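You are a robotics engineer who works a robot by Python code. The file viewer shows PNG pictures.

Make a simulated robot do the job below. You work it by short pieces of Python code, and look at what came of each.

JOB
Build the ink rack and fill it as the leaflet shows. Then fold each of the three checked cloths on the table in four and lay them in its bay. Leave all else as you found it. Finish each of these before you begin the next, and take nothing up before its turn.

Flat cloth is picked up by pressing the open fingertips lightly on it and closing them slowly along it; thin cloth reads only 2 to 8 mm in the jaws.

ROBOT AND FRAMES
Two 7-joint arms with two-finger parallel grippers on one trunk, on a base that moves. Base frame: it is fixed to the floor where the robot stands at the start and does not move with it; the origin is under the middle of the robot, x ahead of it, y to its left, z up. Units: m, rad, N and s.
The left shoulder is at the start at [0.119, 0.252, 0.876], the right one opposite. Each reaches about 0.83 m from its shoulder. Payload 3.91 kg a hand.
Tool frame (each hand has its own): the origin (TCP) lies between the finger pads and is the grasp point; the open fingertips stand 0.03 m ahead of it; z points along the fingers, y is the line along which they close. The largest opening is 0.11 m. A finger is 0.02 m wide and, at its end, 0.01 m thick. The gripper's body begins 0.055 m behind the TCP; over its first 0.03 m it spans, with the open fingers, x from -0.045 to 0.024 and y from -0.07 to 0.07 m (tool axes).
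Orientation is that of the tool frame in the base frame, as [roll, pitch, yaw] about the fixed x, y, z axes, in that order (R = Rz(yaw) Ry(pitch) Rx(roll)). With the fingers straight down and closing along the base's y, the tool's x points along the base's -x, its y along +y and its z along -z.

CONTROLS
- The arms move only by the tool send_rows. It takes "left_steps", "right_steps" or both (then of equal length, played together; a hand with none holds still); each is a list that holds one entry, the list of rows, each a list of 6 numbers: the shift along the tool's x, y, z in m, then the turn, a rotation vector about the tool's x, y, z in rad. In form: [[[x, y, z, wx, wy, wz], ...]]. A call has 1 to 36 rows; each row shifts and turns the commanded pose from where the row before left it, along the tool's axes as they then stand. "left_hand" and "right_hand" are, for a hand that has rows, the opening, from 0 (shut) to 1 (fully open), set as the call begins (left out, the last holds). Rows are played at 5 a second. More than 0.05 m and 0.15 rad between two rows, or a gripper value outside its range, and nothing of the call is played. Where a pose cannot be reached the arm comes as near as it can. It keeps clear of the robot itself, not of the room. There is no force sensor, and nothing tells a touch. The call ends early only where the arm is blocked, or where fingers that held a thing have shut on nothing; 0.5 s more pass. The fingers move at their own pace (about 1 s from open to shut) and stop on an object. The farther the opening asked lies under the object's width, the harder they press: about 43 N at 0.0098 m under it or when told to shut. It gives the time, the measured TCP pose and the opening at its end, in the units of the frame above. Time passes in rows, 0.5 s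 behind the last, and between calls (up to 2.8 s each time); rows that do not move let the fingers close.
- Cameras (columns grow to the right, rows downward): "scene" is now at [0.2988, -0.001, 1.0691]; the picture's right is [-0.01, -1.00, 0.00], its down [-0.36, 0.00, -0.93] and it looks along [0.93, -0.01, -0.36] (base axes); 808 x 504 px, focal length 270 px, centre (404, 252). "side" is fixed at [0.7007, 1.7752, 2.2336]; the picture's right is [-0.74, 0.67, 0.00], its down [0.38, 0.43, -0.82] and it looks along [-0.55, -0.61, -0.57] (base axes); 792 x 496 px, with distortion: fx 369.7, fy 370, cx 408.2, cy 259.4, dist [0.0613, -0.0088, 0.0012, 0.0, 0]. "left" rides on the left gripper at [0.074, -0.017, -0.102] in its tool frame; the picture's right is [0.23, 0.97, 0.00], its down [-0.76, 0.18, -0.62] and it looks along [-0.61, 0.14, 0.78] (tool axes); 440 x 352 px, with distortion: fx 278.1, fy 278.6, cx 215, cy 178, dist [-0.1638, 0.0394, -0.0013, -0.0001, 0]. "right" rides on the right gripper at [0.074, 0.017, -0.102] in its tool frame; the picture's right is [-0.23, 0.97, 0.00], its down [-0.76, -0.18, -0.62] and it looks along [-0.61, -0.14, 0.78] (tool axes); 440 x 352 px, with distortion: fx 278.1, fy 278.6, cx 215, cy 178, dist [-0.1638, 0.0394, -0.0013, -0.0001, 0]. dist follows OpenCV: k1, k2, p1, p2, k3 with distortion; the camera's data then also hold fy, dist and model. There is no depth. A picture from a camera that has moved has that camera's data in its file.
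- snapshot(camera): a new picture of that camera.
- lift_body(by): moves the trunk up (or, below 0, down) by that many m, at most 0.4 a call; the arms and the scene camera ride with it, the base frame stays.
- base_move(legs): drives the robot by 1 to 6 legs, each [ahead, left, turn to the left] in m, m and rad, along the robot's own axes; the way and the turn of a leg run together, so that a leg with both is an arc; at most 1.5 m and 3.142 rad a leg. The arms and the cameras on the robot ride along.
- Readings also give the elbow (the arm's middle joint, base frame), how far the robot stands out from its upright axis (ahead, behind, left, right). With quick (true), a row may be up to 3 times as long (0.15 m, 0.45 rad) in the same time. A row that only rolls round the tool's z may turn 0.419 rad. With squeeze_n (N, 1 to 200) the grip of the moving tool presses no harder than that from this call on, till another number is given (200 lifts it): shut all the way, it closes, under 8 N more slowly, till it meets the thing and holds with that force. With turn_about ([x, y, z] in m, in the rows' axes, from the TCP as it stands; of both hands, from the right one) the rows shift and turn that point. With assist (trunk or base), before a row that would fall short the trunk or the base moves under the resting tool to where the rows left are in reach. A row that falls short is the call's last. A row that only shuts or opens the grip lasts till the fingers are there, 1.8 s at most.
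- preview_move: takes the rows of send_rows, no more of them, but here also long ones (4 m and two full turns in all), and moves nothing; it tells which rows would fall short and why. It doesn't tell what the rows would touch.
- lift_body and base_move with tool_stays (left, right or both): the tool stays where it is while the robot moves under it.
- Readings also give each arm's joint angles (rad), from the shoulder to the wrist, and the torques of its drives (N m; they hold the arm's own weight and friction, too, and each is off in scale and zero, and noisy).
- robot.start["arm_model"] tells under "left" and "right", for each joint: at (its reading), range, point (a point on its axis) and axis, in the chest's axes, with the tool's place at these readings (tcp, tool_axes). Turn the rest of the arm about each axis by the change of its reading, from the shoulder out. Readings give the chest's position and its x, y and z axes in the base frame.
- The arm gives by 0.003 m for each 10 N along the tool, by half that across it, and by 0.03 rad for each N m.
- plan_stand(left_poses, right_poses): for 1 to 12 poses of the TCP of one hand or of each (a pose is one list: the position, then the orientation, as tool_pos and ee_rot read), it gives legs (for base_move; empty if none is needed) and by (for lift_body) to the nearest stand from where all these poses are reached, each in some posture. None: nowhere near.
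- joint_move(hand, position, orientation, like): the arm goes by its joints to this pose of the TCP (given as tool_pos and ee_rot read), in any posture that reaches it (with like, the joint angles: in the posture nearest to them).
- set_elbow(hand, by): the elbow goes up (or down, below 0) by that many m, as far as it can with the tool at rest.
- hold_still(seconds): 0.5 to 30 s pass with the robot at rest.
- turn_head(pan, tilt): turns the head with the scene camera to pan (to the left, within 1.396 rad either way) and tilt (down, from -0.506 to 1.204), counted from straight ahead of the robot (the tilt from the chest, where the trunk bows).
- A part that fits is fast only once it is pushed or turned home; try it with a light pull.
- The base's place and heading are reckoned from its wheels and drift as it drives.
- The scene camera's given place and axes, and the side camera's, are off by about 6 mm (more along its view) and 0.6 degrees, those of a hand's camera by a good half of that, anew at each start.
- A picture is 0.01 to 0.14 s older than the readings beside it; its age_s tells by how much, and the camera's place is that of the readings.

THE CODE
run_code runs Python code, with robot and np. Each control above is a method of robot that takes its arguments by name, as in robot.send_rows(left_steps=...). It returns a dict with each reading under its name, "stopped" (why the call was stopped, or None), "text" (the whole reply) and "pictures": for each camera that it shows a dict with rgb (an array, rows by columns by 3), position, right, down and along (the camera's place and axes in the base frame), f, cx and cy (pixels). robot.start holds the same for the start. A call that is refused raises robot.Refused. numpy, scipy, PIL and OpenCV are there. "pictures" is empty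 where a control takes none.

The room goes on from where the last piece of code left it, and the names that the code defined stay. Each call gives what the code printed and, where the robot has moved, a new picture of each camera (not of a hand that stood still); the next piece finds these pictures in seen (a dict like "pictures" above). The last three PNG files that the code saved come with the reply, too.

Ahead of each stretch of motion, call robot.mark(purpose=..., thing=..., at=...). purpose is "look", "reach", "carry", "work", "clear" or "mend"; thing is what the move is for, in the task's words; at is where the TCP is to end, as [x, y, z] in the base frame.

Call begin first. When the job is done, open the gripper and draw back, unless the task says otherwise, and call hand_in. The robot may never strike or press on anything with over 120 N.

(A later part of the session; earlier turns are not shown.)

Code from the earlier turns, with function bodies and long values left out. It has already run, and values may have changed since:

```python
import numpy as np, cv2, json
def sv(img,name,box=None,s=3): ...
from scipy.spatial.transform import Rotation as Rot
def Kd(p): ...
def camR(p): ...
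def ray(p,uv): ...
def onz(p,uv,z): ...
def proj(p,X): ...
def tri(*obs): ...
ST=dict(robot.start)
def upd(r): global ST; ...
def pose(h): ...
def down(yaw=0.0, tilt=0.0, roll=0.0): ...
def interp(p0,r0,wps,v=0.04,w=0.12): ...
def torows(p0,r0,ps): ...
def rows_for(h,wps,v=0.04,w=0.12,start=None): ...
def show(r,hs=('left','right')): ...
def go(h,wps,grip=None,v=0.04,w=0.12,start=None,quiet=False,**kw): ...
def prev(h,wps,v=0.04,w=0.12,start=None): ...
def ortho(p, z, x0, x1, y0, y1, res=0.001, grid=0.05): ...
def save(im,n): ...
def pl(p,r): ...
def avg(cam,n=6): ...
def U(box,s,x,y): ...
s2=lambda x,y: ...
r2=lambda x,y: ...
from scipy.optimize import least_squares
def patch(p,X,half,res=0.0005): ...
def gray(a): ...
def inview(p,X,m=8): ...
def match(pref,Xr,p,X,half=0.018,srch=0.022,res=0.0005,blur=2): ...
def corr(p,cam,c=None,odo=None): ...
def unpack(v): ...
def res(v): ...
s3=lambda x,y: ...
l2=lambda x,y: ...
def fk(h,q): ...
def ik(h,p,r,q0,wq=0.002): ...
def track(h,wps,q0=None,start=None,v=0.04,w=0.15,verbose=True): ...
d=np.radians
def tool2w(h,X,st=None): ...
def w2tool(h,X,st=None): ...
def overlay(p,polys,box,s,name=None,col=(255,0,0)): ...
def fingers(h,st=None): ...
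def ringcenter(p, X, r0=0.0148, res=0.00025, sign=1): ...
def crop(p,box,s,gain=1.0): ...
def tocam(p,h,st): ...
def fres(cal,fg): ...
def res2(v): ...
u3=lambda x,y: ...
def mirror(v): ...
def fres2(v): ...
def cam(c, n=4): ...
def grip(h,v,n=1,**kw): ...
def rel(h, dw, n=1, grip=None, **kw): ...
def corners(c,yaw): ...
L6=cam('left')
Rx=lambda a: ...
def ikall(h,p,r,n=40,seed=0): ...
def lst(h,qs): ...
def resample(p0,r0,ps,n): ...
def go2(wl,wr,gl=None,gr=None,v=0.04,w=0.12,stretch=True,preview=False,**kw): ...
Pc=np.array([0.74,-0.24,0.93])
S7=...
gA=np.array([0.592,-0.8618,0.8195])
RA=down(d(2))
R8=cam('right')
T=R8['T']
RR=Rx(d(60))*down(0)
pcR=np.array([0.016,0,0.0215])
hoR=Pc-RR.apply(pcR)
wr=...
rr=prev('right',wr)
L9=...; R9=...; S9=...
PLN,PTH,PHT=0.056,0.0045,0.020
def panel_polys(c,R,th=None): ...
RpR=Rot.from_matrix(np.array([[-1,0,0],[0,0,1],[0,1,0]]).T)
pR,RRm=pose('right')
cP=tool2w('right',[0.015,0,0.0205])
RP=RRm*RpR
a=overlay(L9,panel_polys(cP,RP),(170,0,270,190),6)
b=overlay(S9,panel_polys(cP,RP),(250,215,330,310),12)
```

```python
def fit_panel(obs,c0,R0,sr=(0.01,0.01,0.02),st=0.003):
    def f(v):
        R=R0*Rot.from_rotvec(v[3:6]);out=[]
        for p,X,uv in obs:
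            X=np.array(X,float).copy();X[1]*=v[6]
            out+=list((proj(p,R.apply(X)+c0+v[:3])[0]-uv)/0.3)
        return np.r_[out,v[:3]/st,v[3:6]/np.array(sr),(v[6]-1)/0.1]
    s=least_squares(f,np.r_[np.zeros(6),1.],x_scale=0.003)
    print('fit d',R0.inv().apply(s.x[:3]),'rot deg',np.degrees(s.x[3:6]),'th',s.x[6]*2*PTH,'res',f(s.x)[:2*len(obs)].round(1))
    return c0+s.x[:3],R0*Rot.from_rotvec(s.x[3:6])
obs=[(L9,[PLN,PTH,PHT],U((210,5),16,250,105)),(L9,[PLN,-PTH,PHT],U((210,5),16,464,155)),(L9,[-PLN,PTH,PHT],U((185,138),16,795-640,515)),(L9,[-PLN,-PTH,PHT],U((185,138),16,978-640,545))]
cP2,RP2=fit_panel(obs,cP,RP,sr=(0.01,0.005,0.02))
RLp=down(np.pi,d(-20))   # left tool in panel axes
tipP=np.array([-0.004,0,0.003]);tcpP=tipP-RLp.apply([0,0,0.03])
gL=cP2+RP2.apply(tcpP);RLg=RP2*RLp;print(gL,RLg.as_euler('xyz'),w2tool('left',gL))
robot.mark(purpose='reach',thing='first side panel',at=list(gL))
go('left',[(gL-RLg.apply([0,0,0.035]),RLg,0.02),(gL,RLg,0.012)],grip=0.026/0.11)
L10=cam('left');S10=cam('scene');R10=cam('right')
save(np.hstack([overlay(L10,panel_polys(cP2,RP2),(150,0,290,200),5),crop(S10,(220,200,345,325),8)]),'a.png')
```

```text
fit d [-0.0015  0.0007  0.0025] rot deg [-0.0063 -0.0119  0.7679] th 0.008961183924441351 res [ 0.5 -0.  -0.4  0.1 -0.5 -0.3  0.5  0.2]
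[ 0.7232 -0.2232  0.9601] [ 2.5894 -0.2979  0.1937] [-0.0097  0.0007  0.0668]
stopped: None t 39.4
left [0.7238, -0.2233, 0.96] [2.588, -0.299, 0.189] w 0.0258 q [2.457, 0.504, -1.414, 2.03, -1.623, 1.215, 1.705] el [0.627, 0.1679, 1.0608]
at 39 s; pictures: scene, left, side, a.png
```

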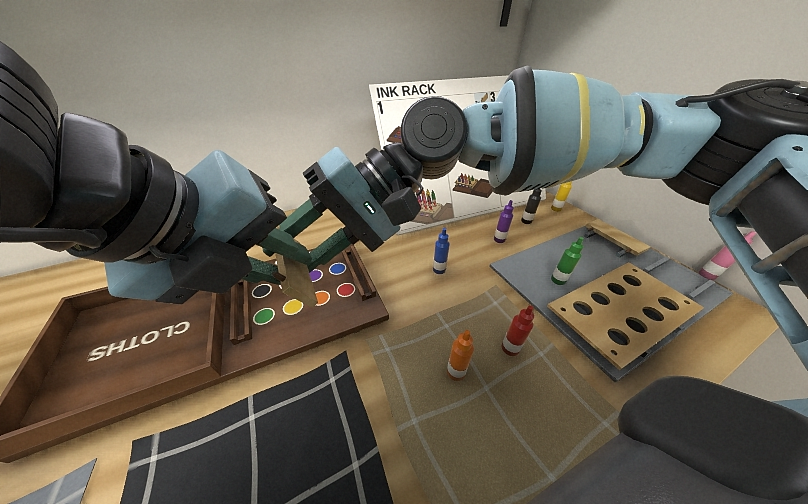

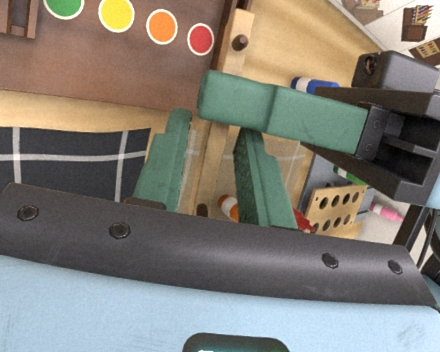

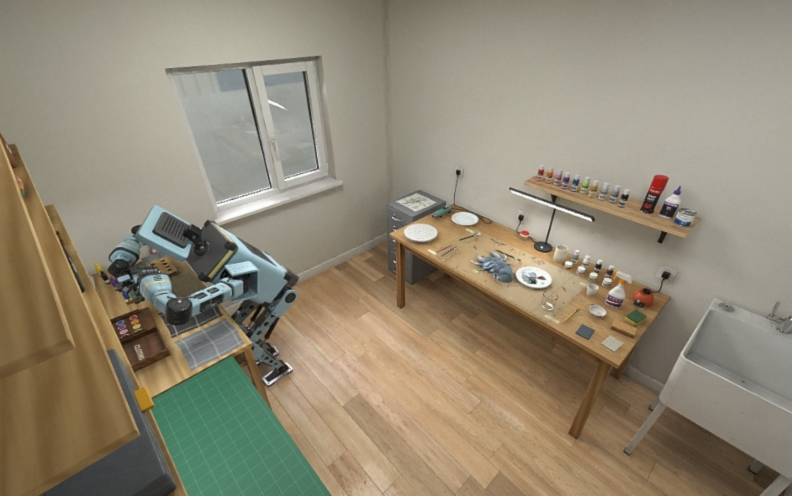

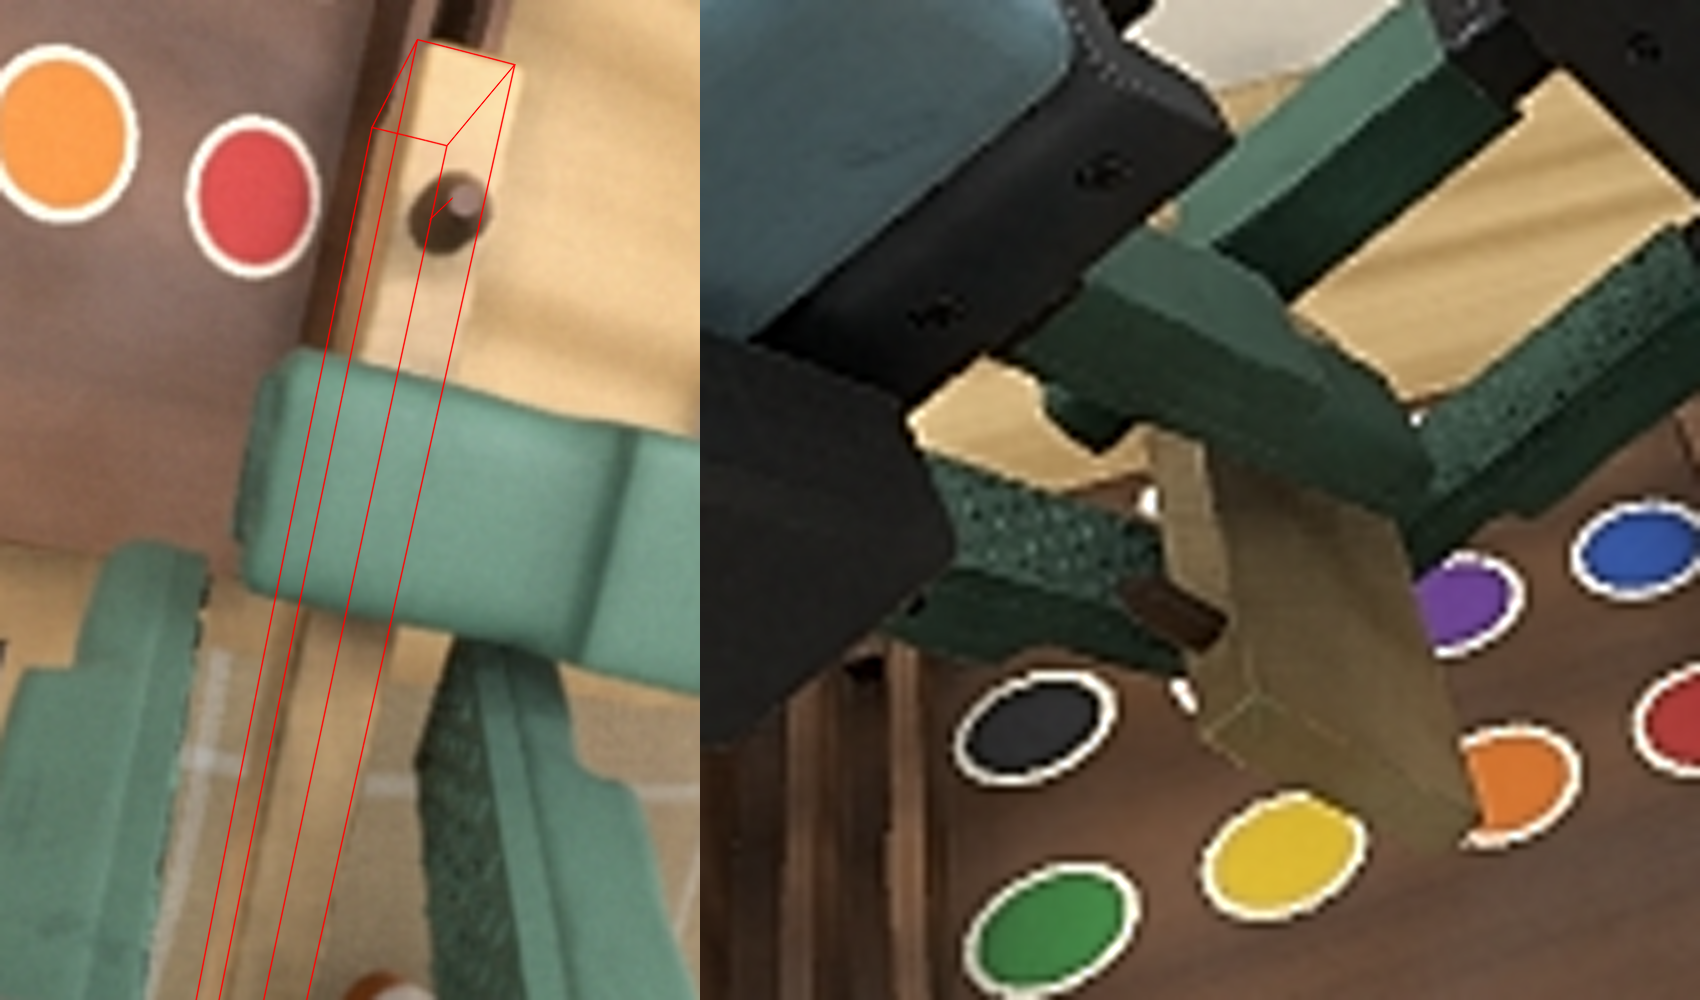

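```python
grip('left',0)
robot.mark(purpose='clear',thing='first side panel',at=list(tool2w('right',[0,0,-0.06])))
grip('right',0.056/0.11)
go('right',[(tool2w('right',[0,0,-0.06]),None,0.02)])
L11=cam('left');S11=cam('scene');R11=cam('right')
cP=tool2w('left',-RLp.inv().apply(tcpP));RP=pose('left')[1]*RLp.inv()
save(np.hstack([overlay(L11,panel_polys(cP,RP),(150,0,290,220),5),overlay(S11,panel_polys(cP,RP),(220,200,330,310),10)]),'a.png')
overlay(R11,panel_polys(cP,RP),(60,0,380,230),4,'b.png')
```

```text
stopped: None t 39.9
left [0.7237, -0.2235, 0.9599] [2.588, -0.299, 0.189] w 0.0081 q [2.457, 0.504, -1.414, 2.03, -1.625, 1.215, 1.705] el [0.627, 0.1679, 1.0608]
stopped: None t 40.5
right [0.754, -0.2584, 0.9412] [2.096, 0.004, -3.14] w 0.056 q [-0.646, 2.374, 1.372, 1.881, 2.489, -0.649, 0.698] el [0.586, -0.6818, 1.0491]
stopped: None t 41.6
right [0.7537, -0.3108, 0.971] [2.096, 0.002, -3.14] w 0.056 q [-0.606, 2.248, 1.408, 1.874, 2.543, -0.794, 0.658] el [0.5571, -0.7119, 1.0511]
at 42 s; pictures: scene, right, left, side, a.png, b.png
```

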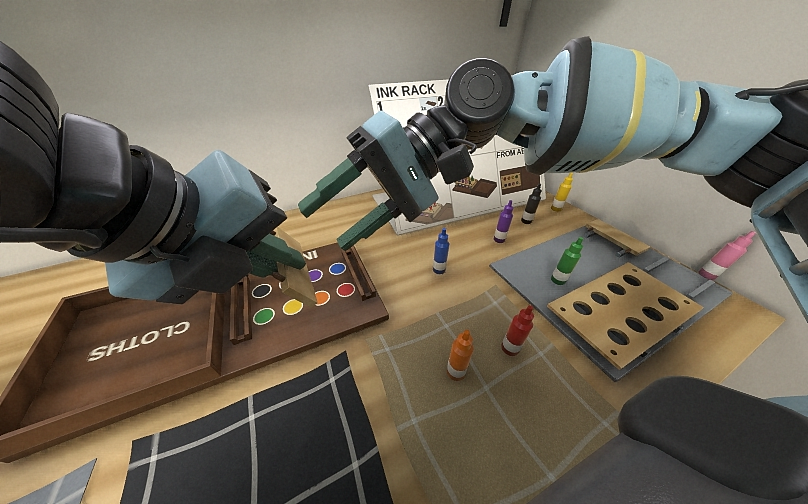

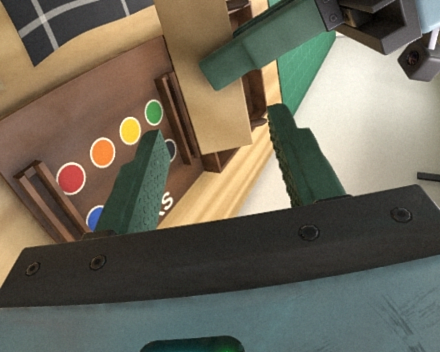

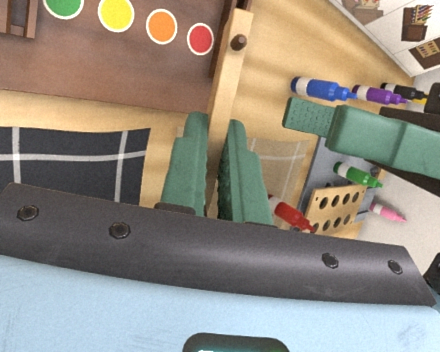

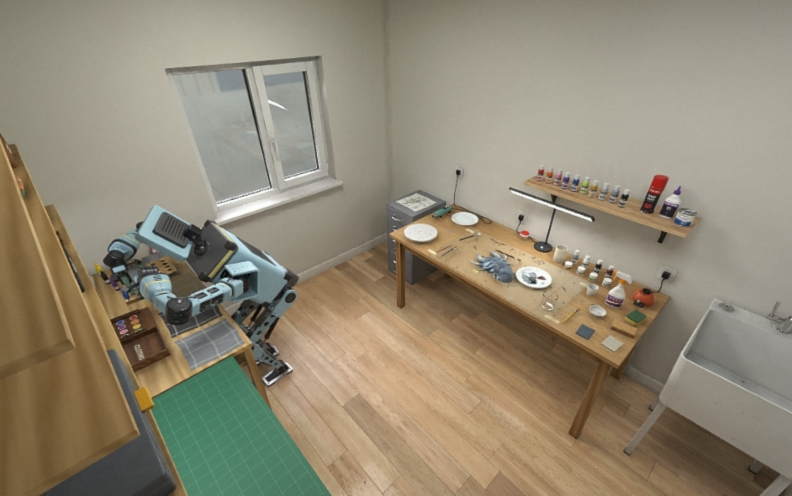

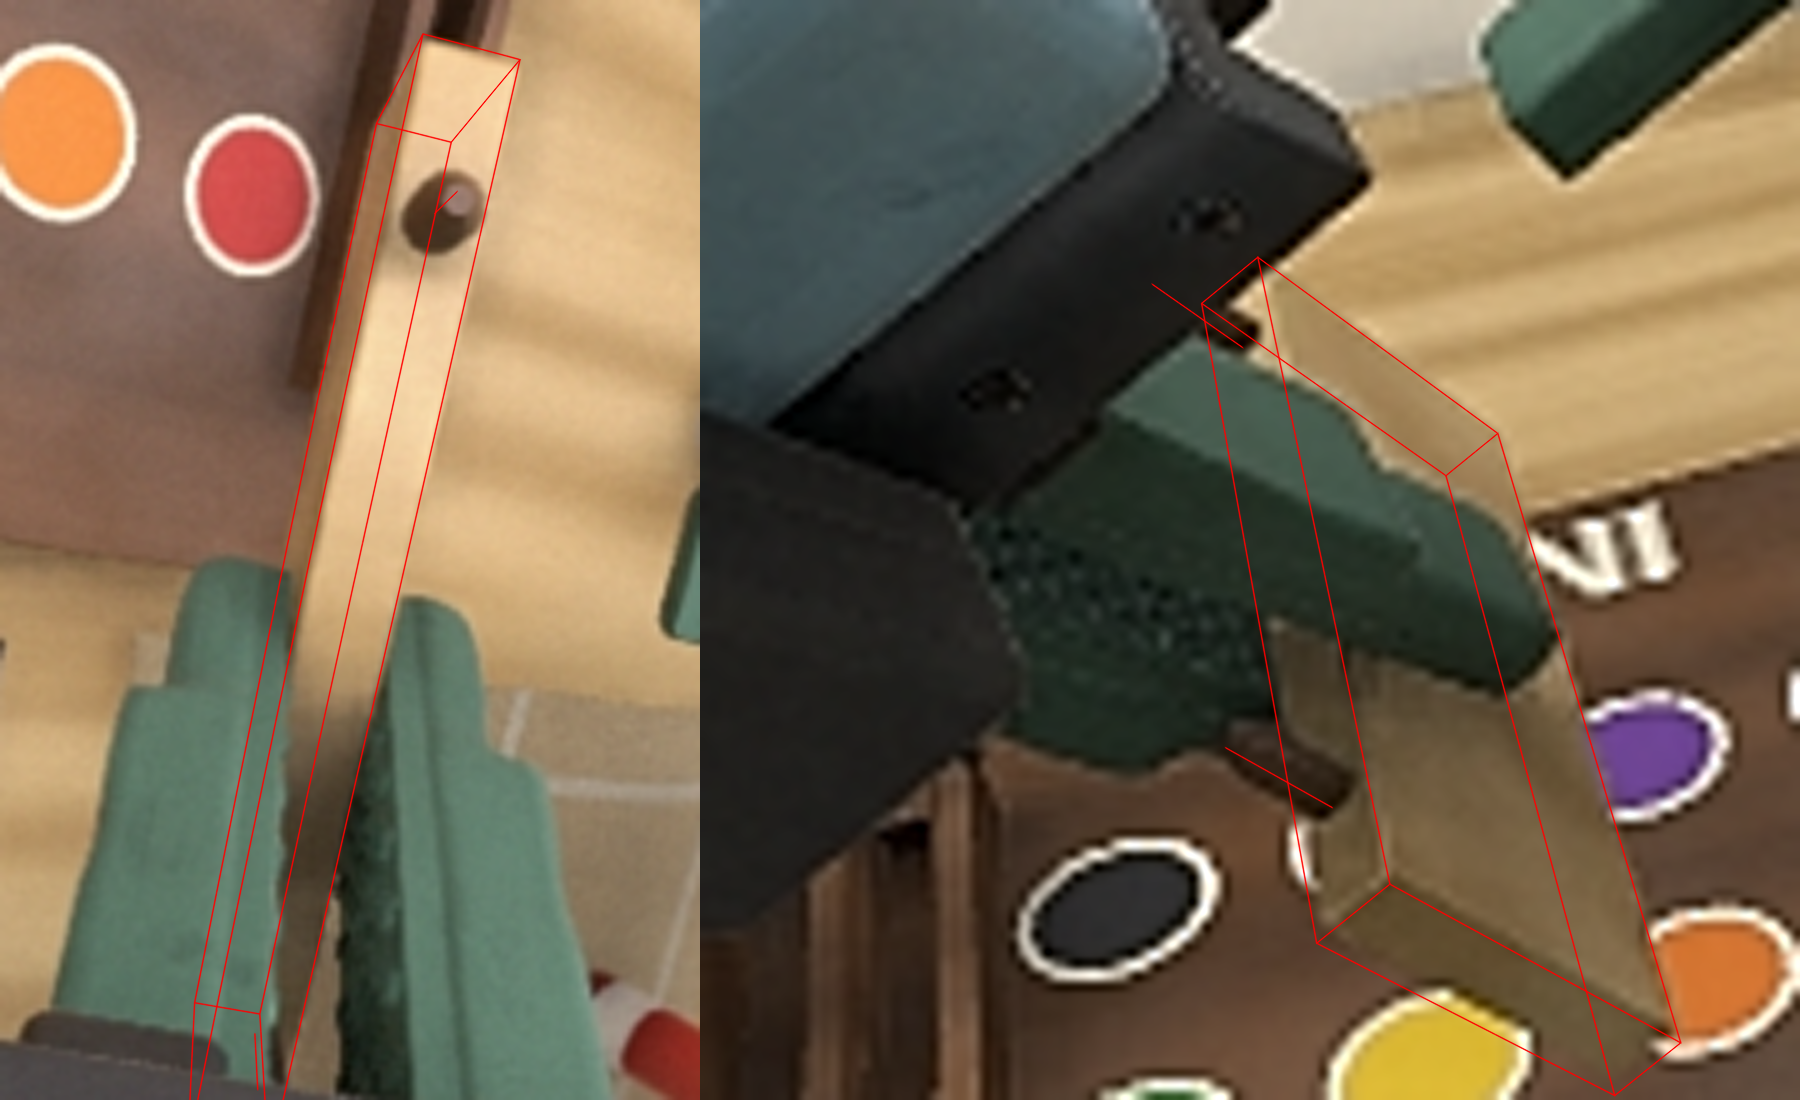

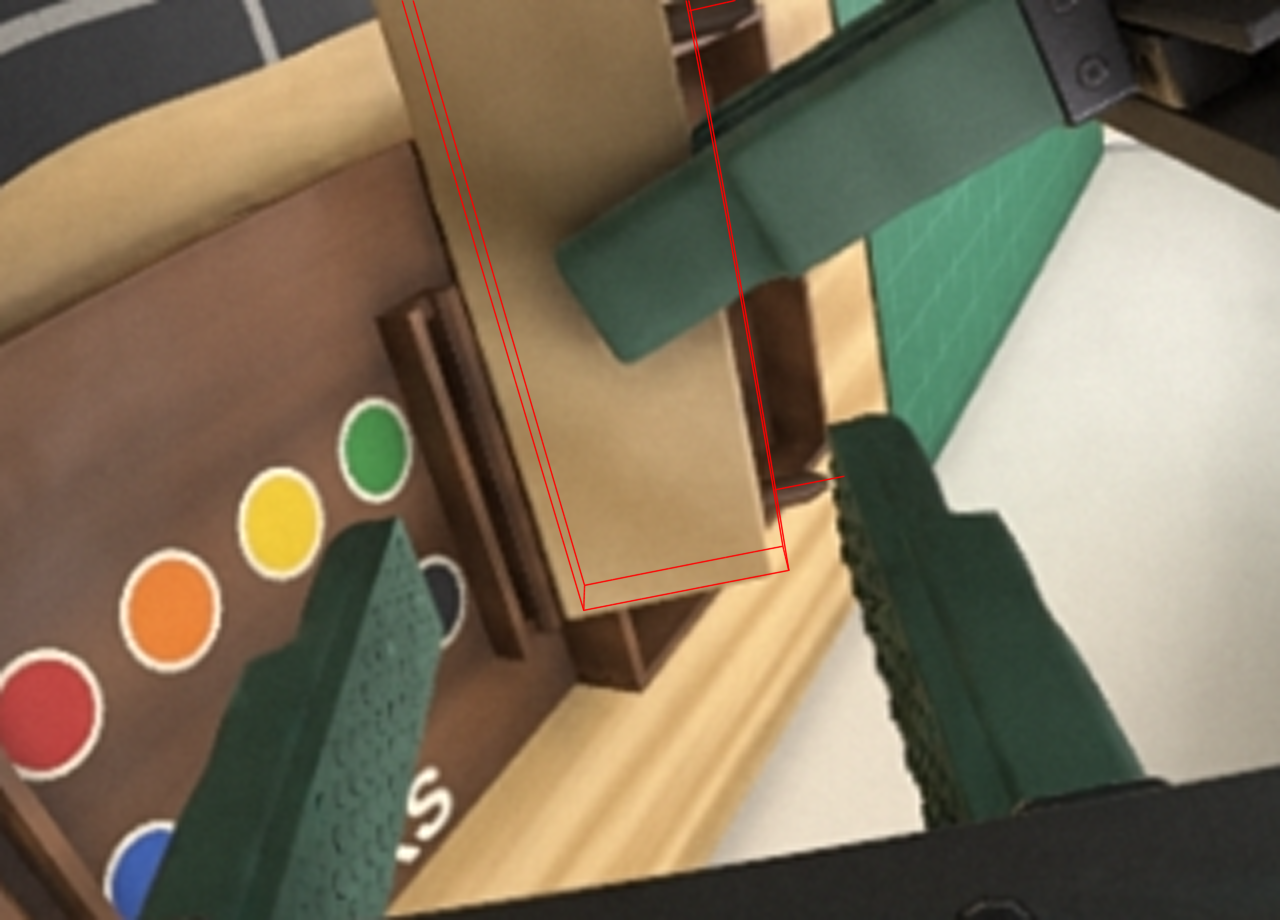

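```python
DA,DB=0.0283,0.0431
DOT={'black':(DA,1.5*DB),'pink':(DA,.5*DB),'purple':(DA,-.5*DB),'blue':(DA,-1.5*DB),'green':(-DA,1.5*DB),'yellow':(-DA,.5*DB),'orange':(-DA,-.5*DB),'red':(-DA,-1.5*DB)}
def B2w(B,X):  # B=(x,y,z,yaw)
    return Rot.from_euler('z',B[3]).apply(np.array(X,float))+np.array(B[:3])
def w2B(B,X): return Rot.from_euler('z',-B[3]).apply(np.array(X,float)-np.array(B[:3]))
def fit_base(p,B,names=None,freez=True,verbose=True):
    obs=[]
    for k in names or DOT:
        X=B2w(B,[*DOT[k],0])
        if not inview(p,X,4): continue
        c,r=ringcenter(p,X)
        if c is not None and abs(r-0.0145)<0.001: obs.append((k,proj(p,c)[0],c))
    def f(v): return np.r_[np.concatenate([proj(p,B2w(v,[*DOT[k],0]))[0]-uv for k,uv,_ in obs])/0.2,(v[2]-B[2])/(0.005 if freez else 1e-5)]
    s=least_squares(f,np.array(B,float),loss='soft_l1',x_scale=0.003)
    if verbose: print('base',s.x[:3],'yaw %.2f'%np.degrees(s.x[3]),[o[0] for o in obs],(f(s.x)[:-1]*0.2).round(1))
    return s.x
B0=np.array([0.829,-0.236,0.7954,0.0])
for k in DOT: print(k,ringcenter(S7,B2w(B0,[*DOT[k],0])))
BS=fit_base(S7,B0,freez=False);fit_base(S7,B0)
BL=fit_base(L6,B0)
fit_base(R9,B0,['green','yellow','orange','red']);fit_base(R11,B0,['green','yellow','orange','red']);
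save(ortho(S7,0.8114,0.74,0.92,-0.38,-0.09,0.00025,0.02),'a.png')
save(ortho(L6,BL[2]+0.016,0.74,0.92,-0.22,-0.09,0.0002,0.01),'b.png')
```

```text
black (array([ 0.858 , -0.171 ,  0.7954]), np.float64(0.014515179067941308))
pink (array([ 0.8574, -0.2141,  0.7954]), np.float64(0.014315645336631828))
purple (array([ 0.8572, -0.2573,  0.7954]), np.float64(0.01448737609439351))
blue (array([ 0.8569, -0.3005,  0.7954]), np.float64(0.014483295385701886))
green (array([ 0.8017, -0.1706,  0.7954]), np.float64(0.014560188450859641))
yellow (array([ 0.8013, -0.2137,  0.7954]), np.float64(0.01456180400046658))
orange (array([ 0.8009, -0.2569,  0.7954]), np.float64(0.014479795553457927))
red (array([ 0.8006, -0.3001,  0.7954]), np.float64(0.014540212494277732))
base [ 0.8293 -0.2355  0.7954] yaw -0.44 ['black', 'pink', 'purple', 'blue', 'green', 'yellow', 'orange', 'red'] [ 0.  -0.1  0.  -0.1 -0.  -0.1 -0.1 -0.1  0.   0.1  0.   0.1 -0.   0.1
 -0.   0.1]
base [ 0.8292 -0.2355  0.7955] yaw -0.44 ['black', 'pink', 'purple', 'blue', 'green', 'yellow', 'orange', 'red'] [ 0.  -0.1  0.  -0.1 -0.  -0.1 -0.  -0.1  0.   0.1  0.   0.1 -0.   0.1
 -0.   0.1]
base [ 0.8292 -0.2334  0.7969] yaw -0.12 ['black', 'pink', 'green', 'yellow', 'orange', 'red'] [-0.  -0.  -0.1 -0.2  0.2  0.1  0.1  0.  -0.1  0.  -0.   0.1]
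base [ 0.8327 -0.2402  0.793 ] yaw -0.40 ['green', 'yellow', 'orange', 'red'] [ 0.  -0.1 -0.   0.  -0.   0.1  0.  -0. ]
base [ 0.8333 -0.2399  0.7915] yaw -0.39 ['green', 'yellow', 'orange', 'red'] [ 0.1 -0.1 -0.   0.1 -0.1  0.   0.  -0. ]
at 42 s; pictures: a.png, b.png
```

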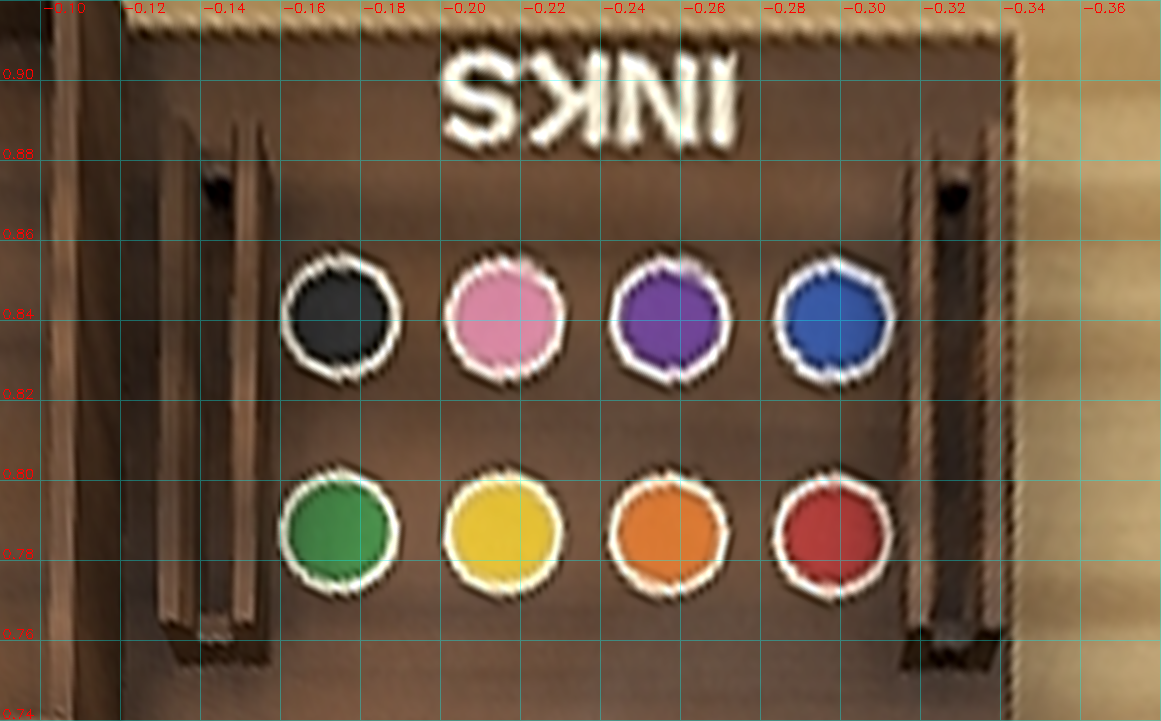

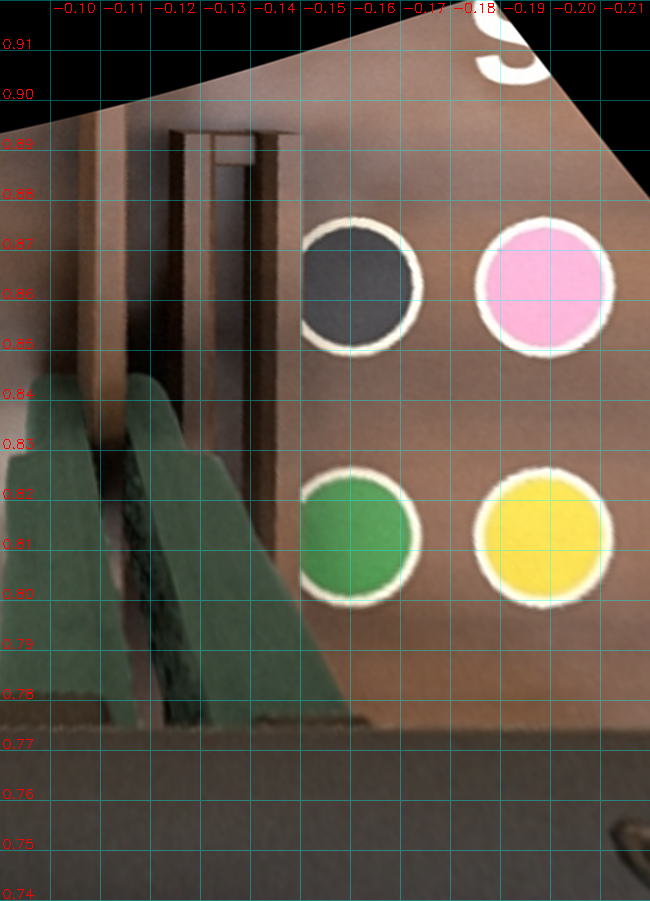

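```python
SY=0.0948
def left_for_panel(c,R): return c+R.apply(tcpP),R*RLp
Bc=BL.copy();Bc[3]=d(-0.25)
tgt=B2w(Bc,[0,SY,0.016+0.007+PHT]);Rz=lambda a:Rot.from_euler('z',a)
p1,R1=left_for_panel(tgt,Rz(Bc[3]))
robot.mark(purpose='carry',thing='first side panel',at=list(p1-[0,0,0.023]))
go('left',[(p1+[-0.01,0,0.035],R1,0.03),(p1,R1,0.012)],w=0.1)
def slot_polys(B,sy):
    out=[]
    for s in(-1,1): out.append(B2w(B,[[.064,sy+s*.0068,.016],[-.064,sy+s*.0068,.016],[-.064,sy+s*.0118,.016],[.064,sy+s*.0118,.016],[.064,sy+s*.0068,.016]]))
    return out
def held_panel(): return tool2w('left',-RLp.inv().apply(tcpP)),pose('left')[1]*RLp.inv()
L12=cam('left');S12=cam('scene');R12=cam('right')
B12=fit_base(L12,Bc);cP,RP=held_panel();print(w2B(B12,cP),RP.as_euler('xyz',degrees=True))
overlay(L12,panel_polys(cP,RP)+slot_polys(B12,SY),(150,0,300,150),8,'a.png')
sv(R12['rgb'],'b.png',(100,30,260,200),7);sv(S12['rgb'],'c.png',(190,230,310,360),8)
```

```text
stopped: None t 43.9
left [0.8148, -0.1381, 0.8711] [-3.137, -0.347, -0.005] w 0.0078 q [2.452, 0.443, -1.665, 1.752, -1.693, 1.454, 1.314] el [0.637, 0.1482, 1.052]
base [ 0.8295 -0.233   0.7969] yaw -0.15 ['black', 'pink', 'purple', 'blue', 'yellow', 'orange', 'red'] [ 0.2  0.   0.1 -0.1 -0.1 -0.2 -0.  -0.3  0.   0.3 -0.1  0.2 -0.1  0.1]
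[-0.0007  0.095   0.0429] [ 0.2475  0.1182 -0.1965]
at 44 s; pictures: scene, left, side, a.png, b.png, c.png
```

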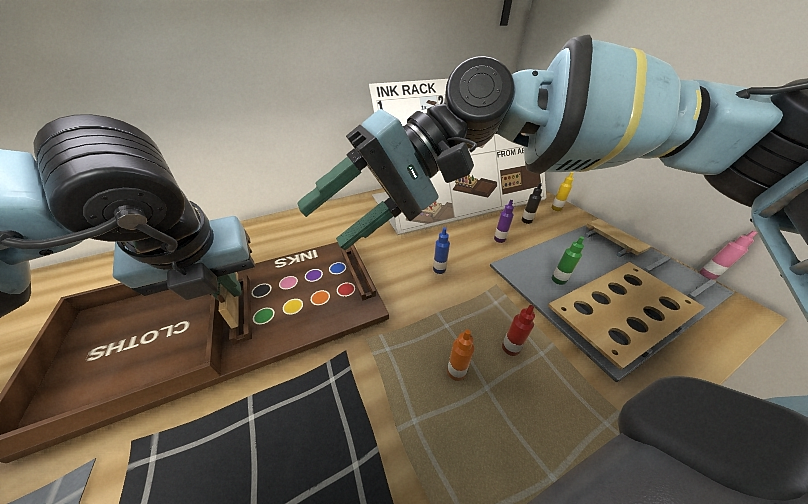

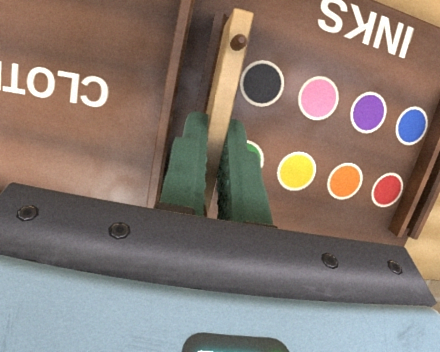

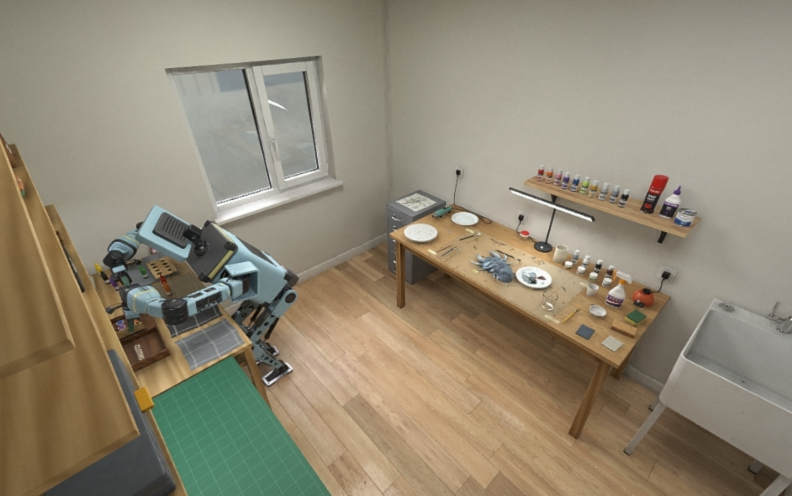

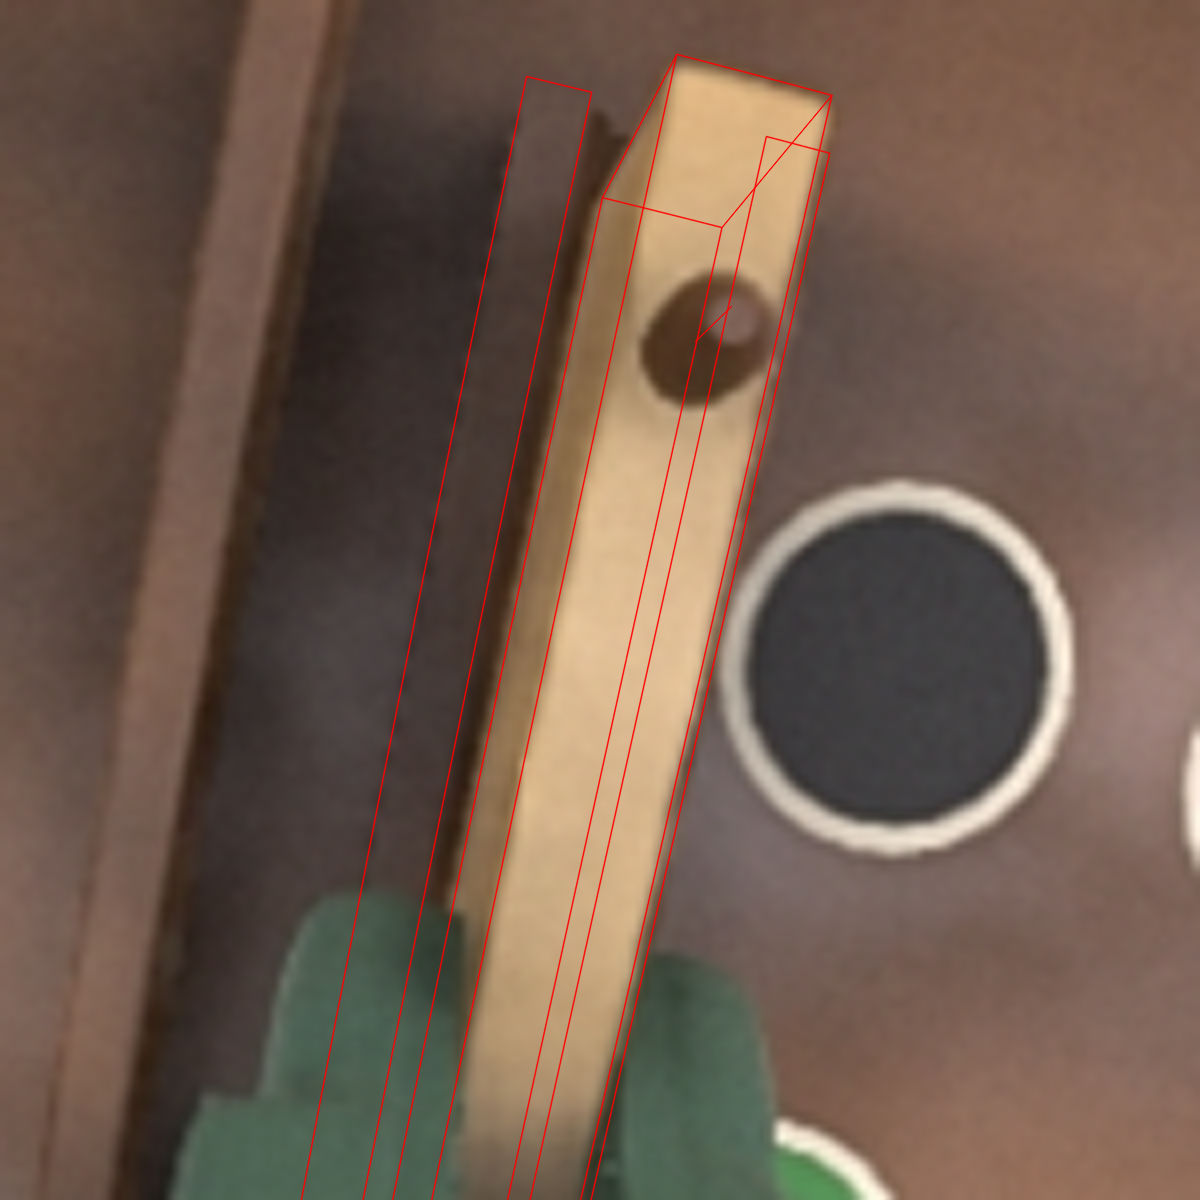

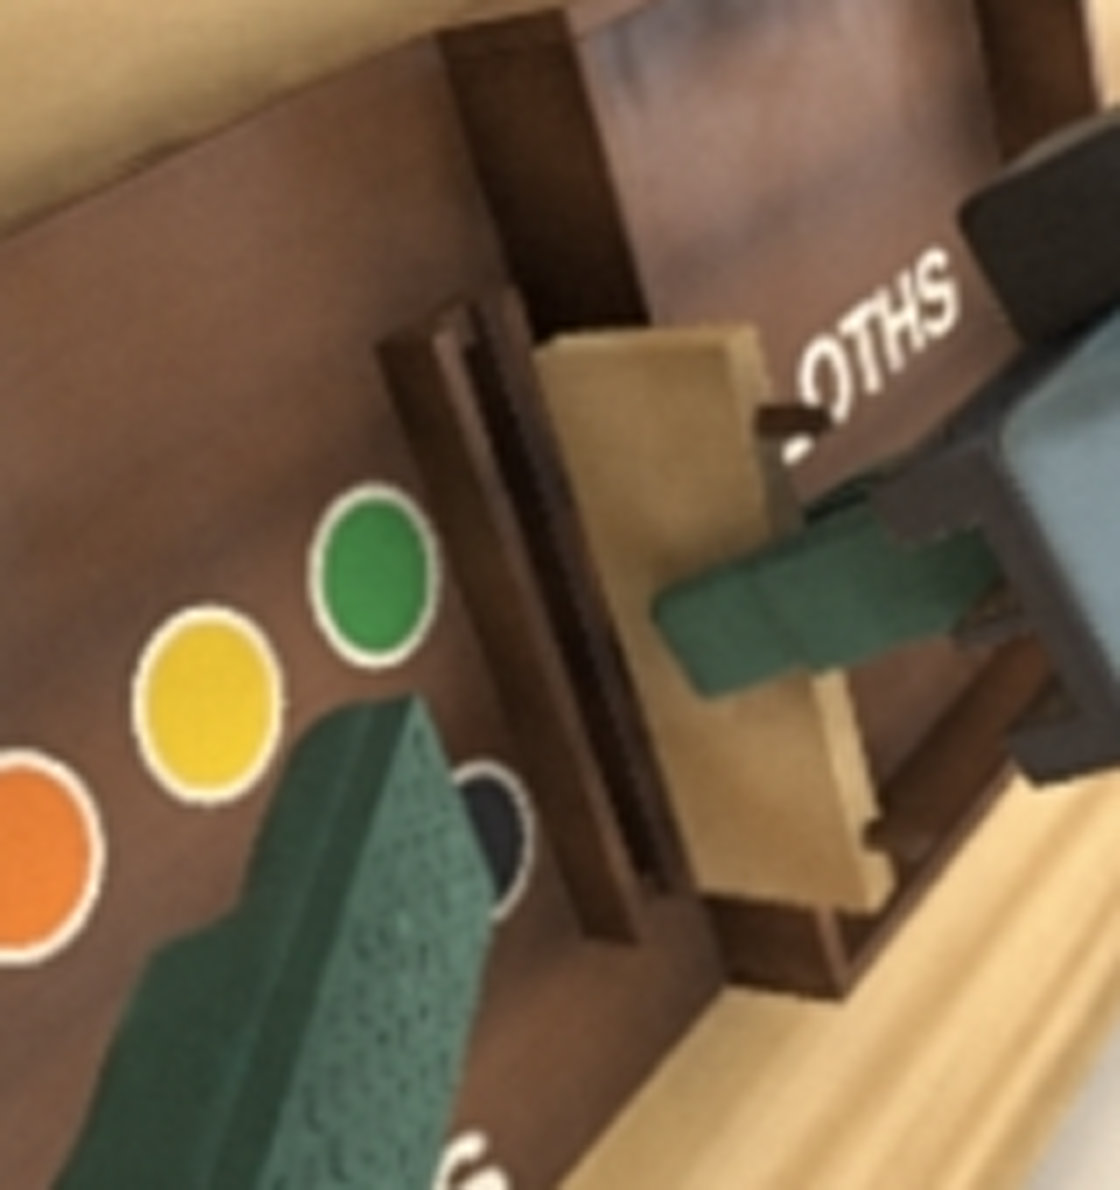

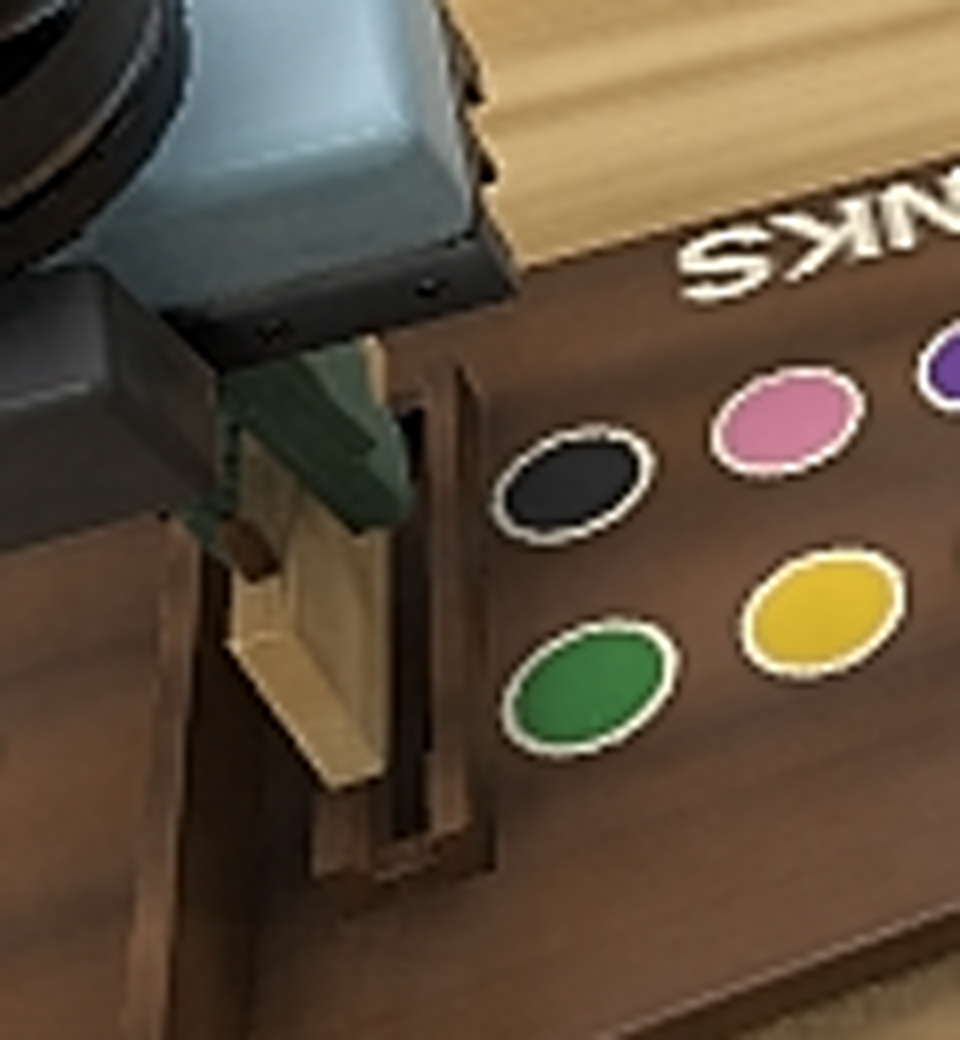

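```python
def jac(h,q=None):
    q=np.array(ST[h+'_joint angles'] if q is None else q);p0,r0,_=fk(h,q);J=[]
    for i in range(7):
        e=np.zeros(7);e[i]=1e-4;p,r,_=fk(h,q+e);J.append(np.r_[p-p0,(r*r0.inv()).as_rotvec()]/1e-4)
    return np.array(J).T
def force(h,t0):
    # rough force the hand exerts, from the change of the drive torques
    J=jac(h);dt=np.array(ST[h+'_joint torques'])-t0;W=1/np.array([1,1,.7,.7,.2,.2,.1])
    A=np.vstack([J.T*W[:,None],np.diag([.02,.02,.02,1,1,1])]);return np.linalg.lstsq(A,np.r_[dt*W,np.zeros(6)],rcond=None)[0]
t0=np.array(ST['left_joint torques']);print(t0)
robot.mark(purpose='work',thing='first side panel',at=list(p1-[0,0,0.023]))
rel('left',[0.0012,-0.0002,-0.004],1)
print(force('left',t0))
rel('left',[0,0,-0.011],3)
print(force('left',t0),w2B(B12,held_panel()[0]))
L13=cam('left');R13=cam('right');B13=fit_base(L13,B12);cP,RP=held_panel();print(w2B(B13,cP))
save(np.hstack([overlay(L13,panel_polys(cP,RP)+slot_polys(B13,SY),(180,0,280,150),7),crop(R13,(130,50,250,200),7)]),'a.png')
```

```text
[18.82  0.65  9.73 -1.72 -0.33 -0.22  0.06]
stopped: None t 44.5
left [0.8164, -0.1388, 0.867] [-3.136, -0.347, -0.003] w 0.0078 q [2.445, 0.44, -1.669, 1.747, -1.7, 1.449, 1.312] el [0.638, 0.1478, 1.05]
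tq [18.61, -0.59, 9.22, -1.8, -0.45, -0.15, -0.05]
[ 1.3456 -2.3706 -0.999   0.5395  0.0822  0.0783]
stopped: None t 45.5
left [0.8163, -0.139, 0.8563] [-3.135, -0.35, -0.005] w 0.0078 q [2.428, 0.44, -1.677, 1.754, -1.721, 1.436, 1.323] el [0.6391, 0.1479, 1.0439]
tq [18.45, 0.42, 9.03, -1.51, -0.4, -0.12, 0.07]
[-0.2961 -0.1937 -1.5163  0.1429 -0.1923  0.0596] [0.0009 0.0941 0.0282]
base [ 0.8298 -0.2332  0.7967] yaw -0.17 ['black', 'pink', 'purple', 'blue', 'green', 'yellow', 'orange', 'red'] [ 0.1 -0.  -0.  -0.2 -0.1 -0.2 -0.  -0.2  0.6 -0.  -0.   0.3 -0.1  0.3
 -0.   0.3]
[0.0005 0.0943 0.0284]
at 45 s; pictures: scene, left, side, a.png
```

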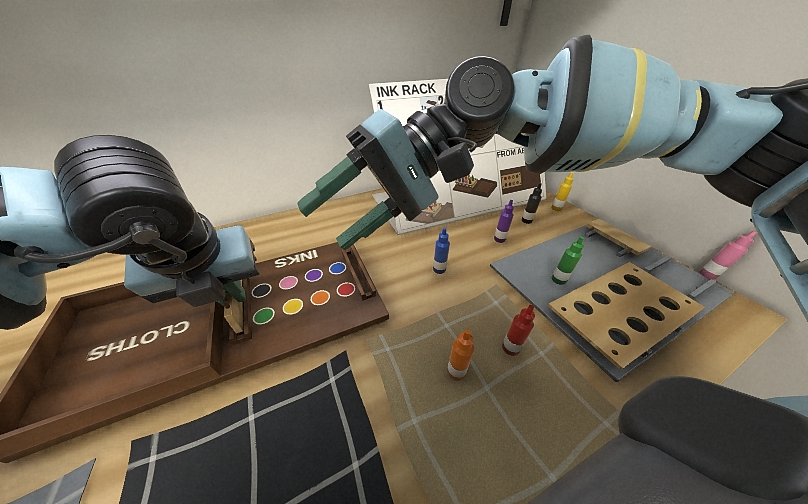

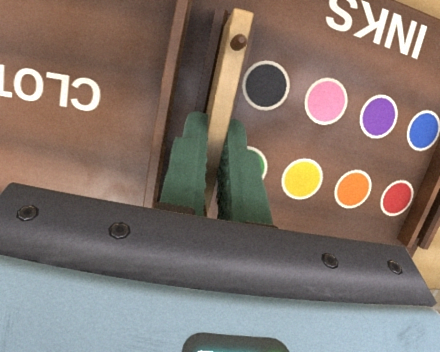

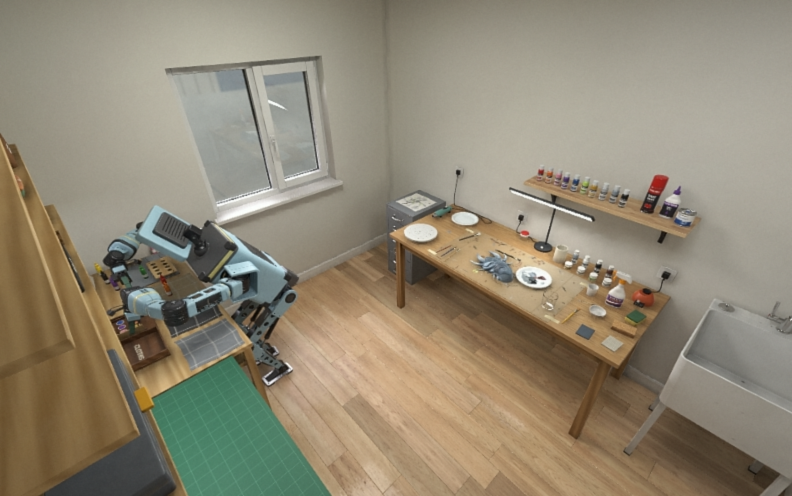

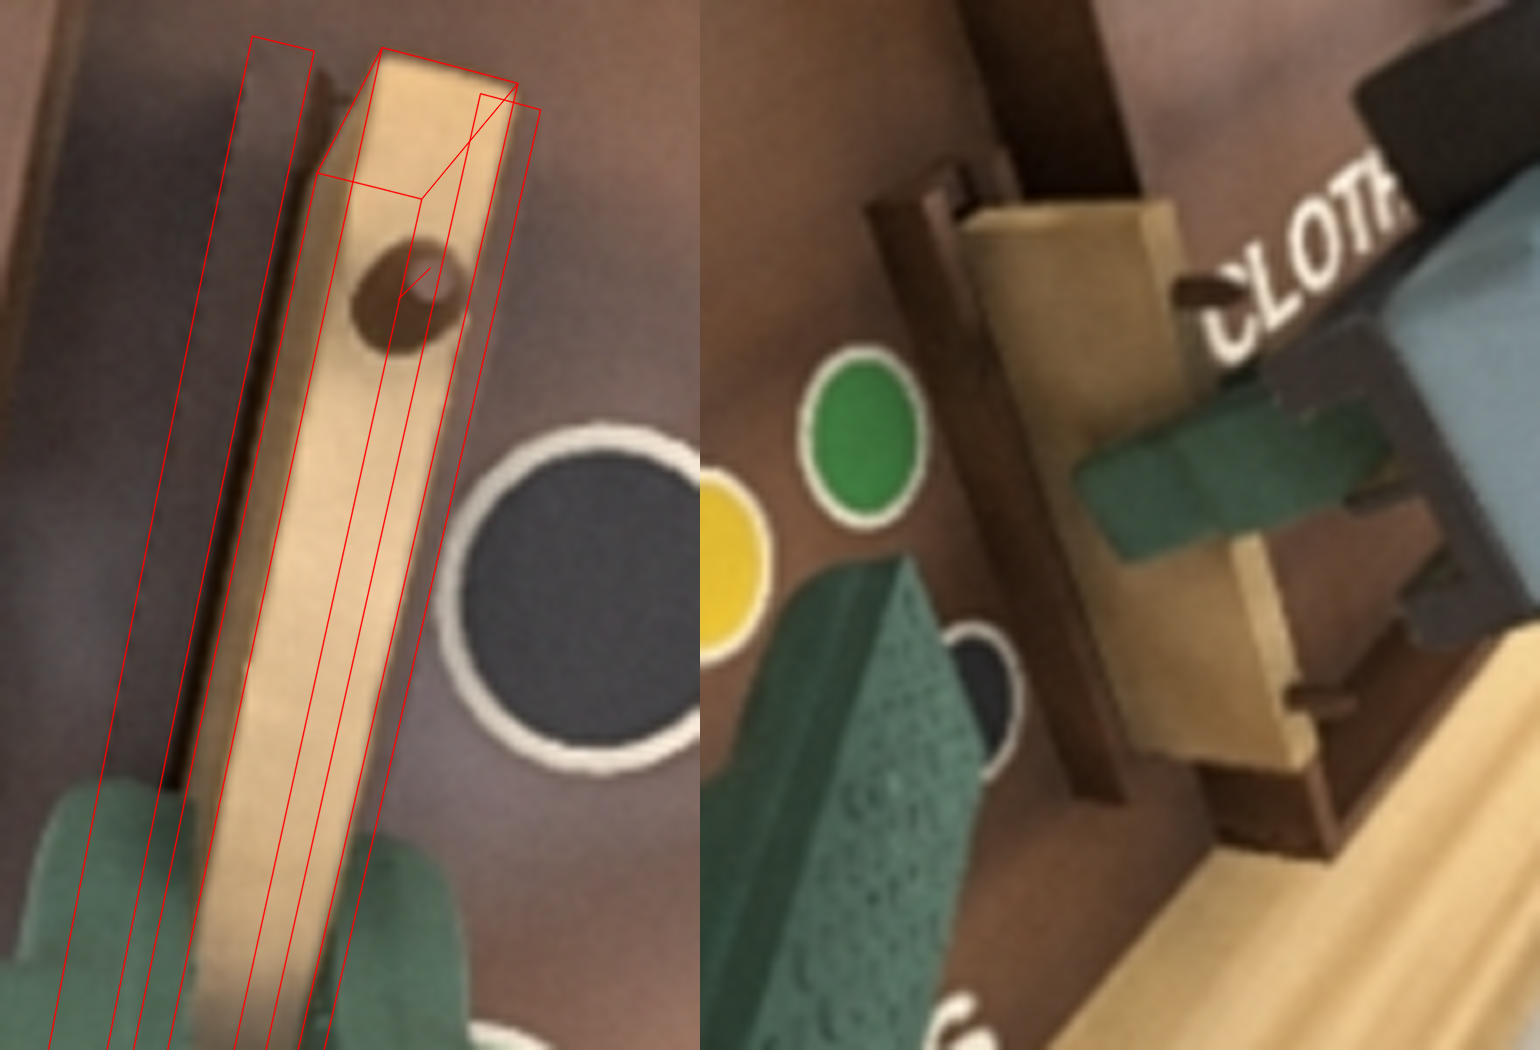

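```python
t0=np.array(ST['left_joint torques'])
def status(B):
    L=cam('left');Bn=fit_base(L,B,verbose=False);cP,RP=held_panel()
    print('F',force('left',t0).round(1),'panel(model) in base',w2B(Bn,cP),'base',Bn,'by joints',w2B(B,cP));return L,Bn
rel('left',[0,0.0002,-0.0085],2)
L14,B14=status(B13)
rel('left',[0,0,-0.004],2)
L15,B15=status(B13);R15=cam('right');cP,RP=held_panel()
save(np.hstack([overlay(L15,panel_polys(cP,RP)+slot_polys(B15,SY),(180,0,280,150),7),crop(R15,(130,50,250,200),7)]),'a.png')
```

```text
stopped: None t 46.3
left [0.8157, -0.1387, 0.8482] [-3.138, -0.347, -0.007] w 0.0078 q [2.414, 0.443, -1.684, 1.761, -1.737, 1.424, 1.328] el [0.6401, 0.1489, 1.0399]
tq [18.47, 1.33, 9.02, -2.01, -0.38, 0.23, 0.11]
F [ 0.3  1.8  0.8 -0.   0.2  0. ] panel(model) in base [0.0007 0.0944 0.0203] base [ 0.8289 -0.2331  0.7967 -0.0025] by joints [-0.0002  0.0945  0.0202]
stopped: None t 46.8
left [0.8164, -0.1387, 0.8453] [-3.14, -0.347, -0.005] w 0.0078 q [2.409, 0.445, -1.686, 1.761, -1.74, 1.419, 1.328] el [0.6399, 0.1489, 1.0381]
tq [17.55, 0.63, 8.46, -2.05, -0.13, 0.64, 0.08]
F [ 0.4  0.8 -0.1  0.4  0.5  0.2] panel(model) in base [0.0005 0.0945 0.0174] base [ 0.83   -0.2332  0.7967 -0.0015] by joints [0.0005 0.0945 0.0173]
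at 47 s; pictures: scene, left, side, a.png
```

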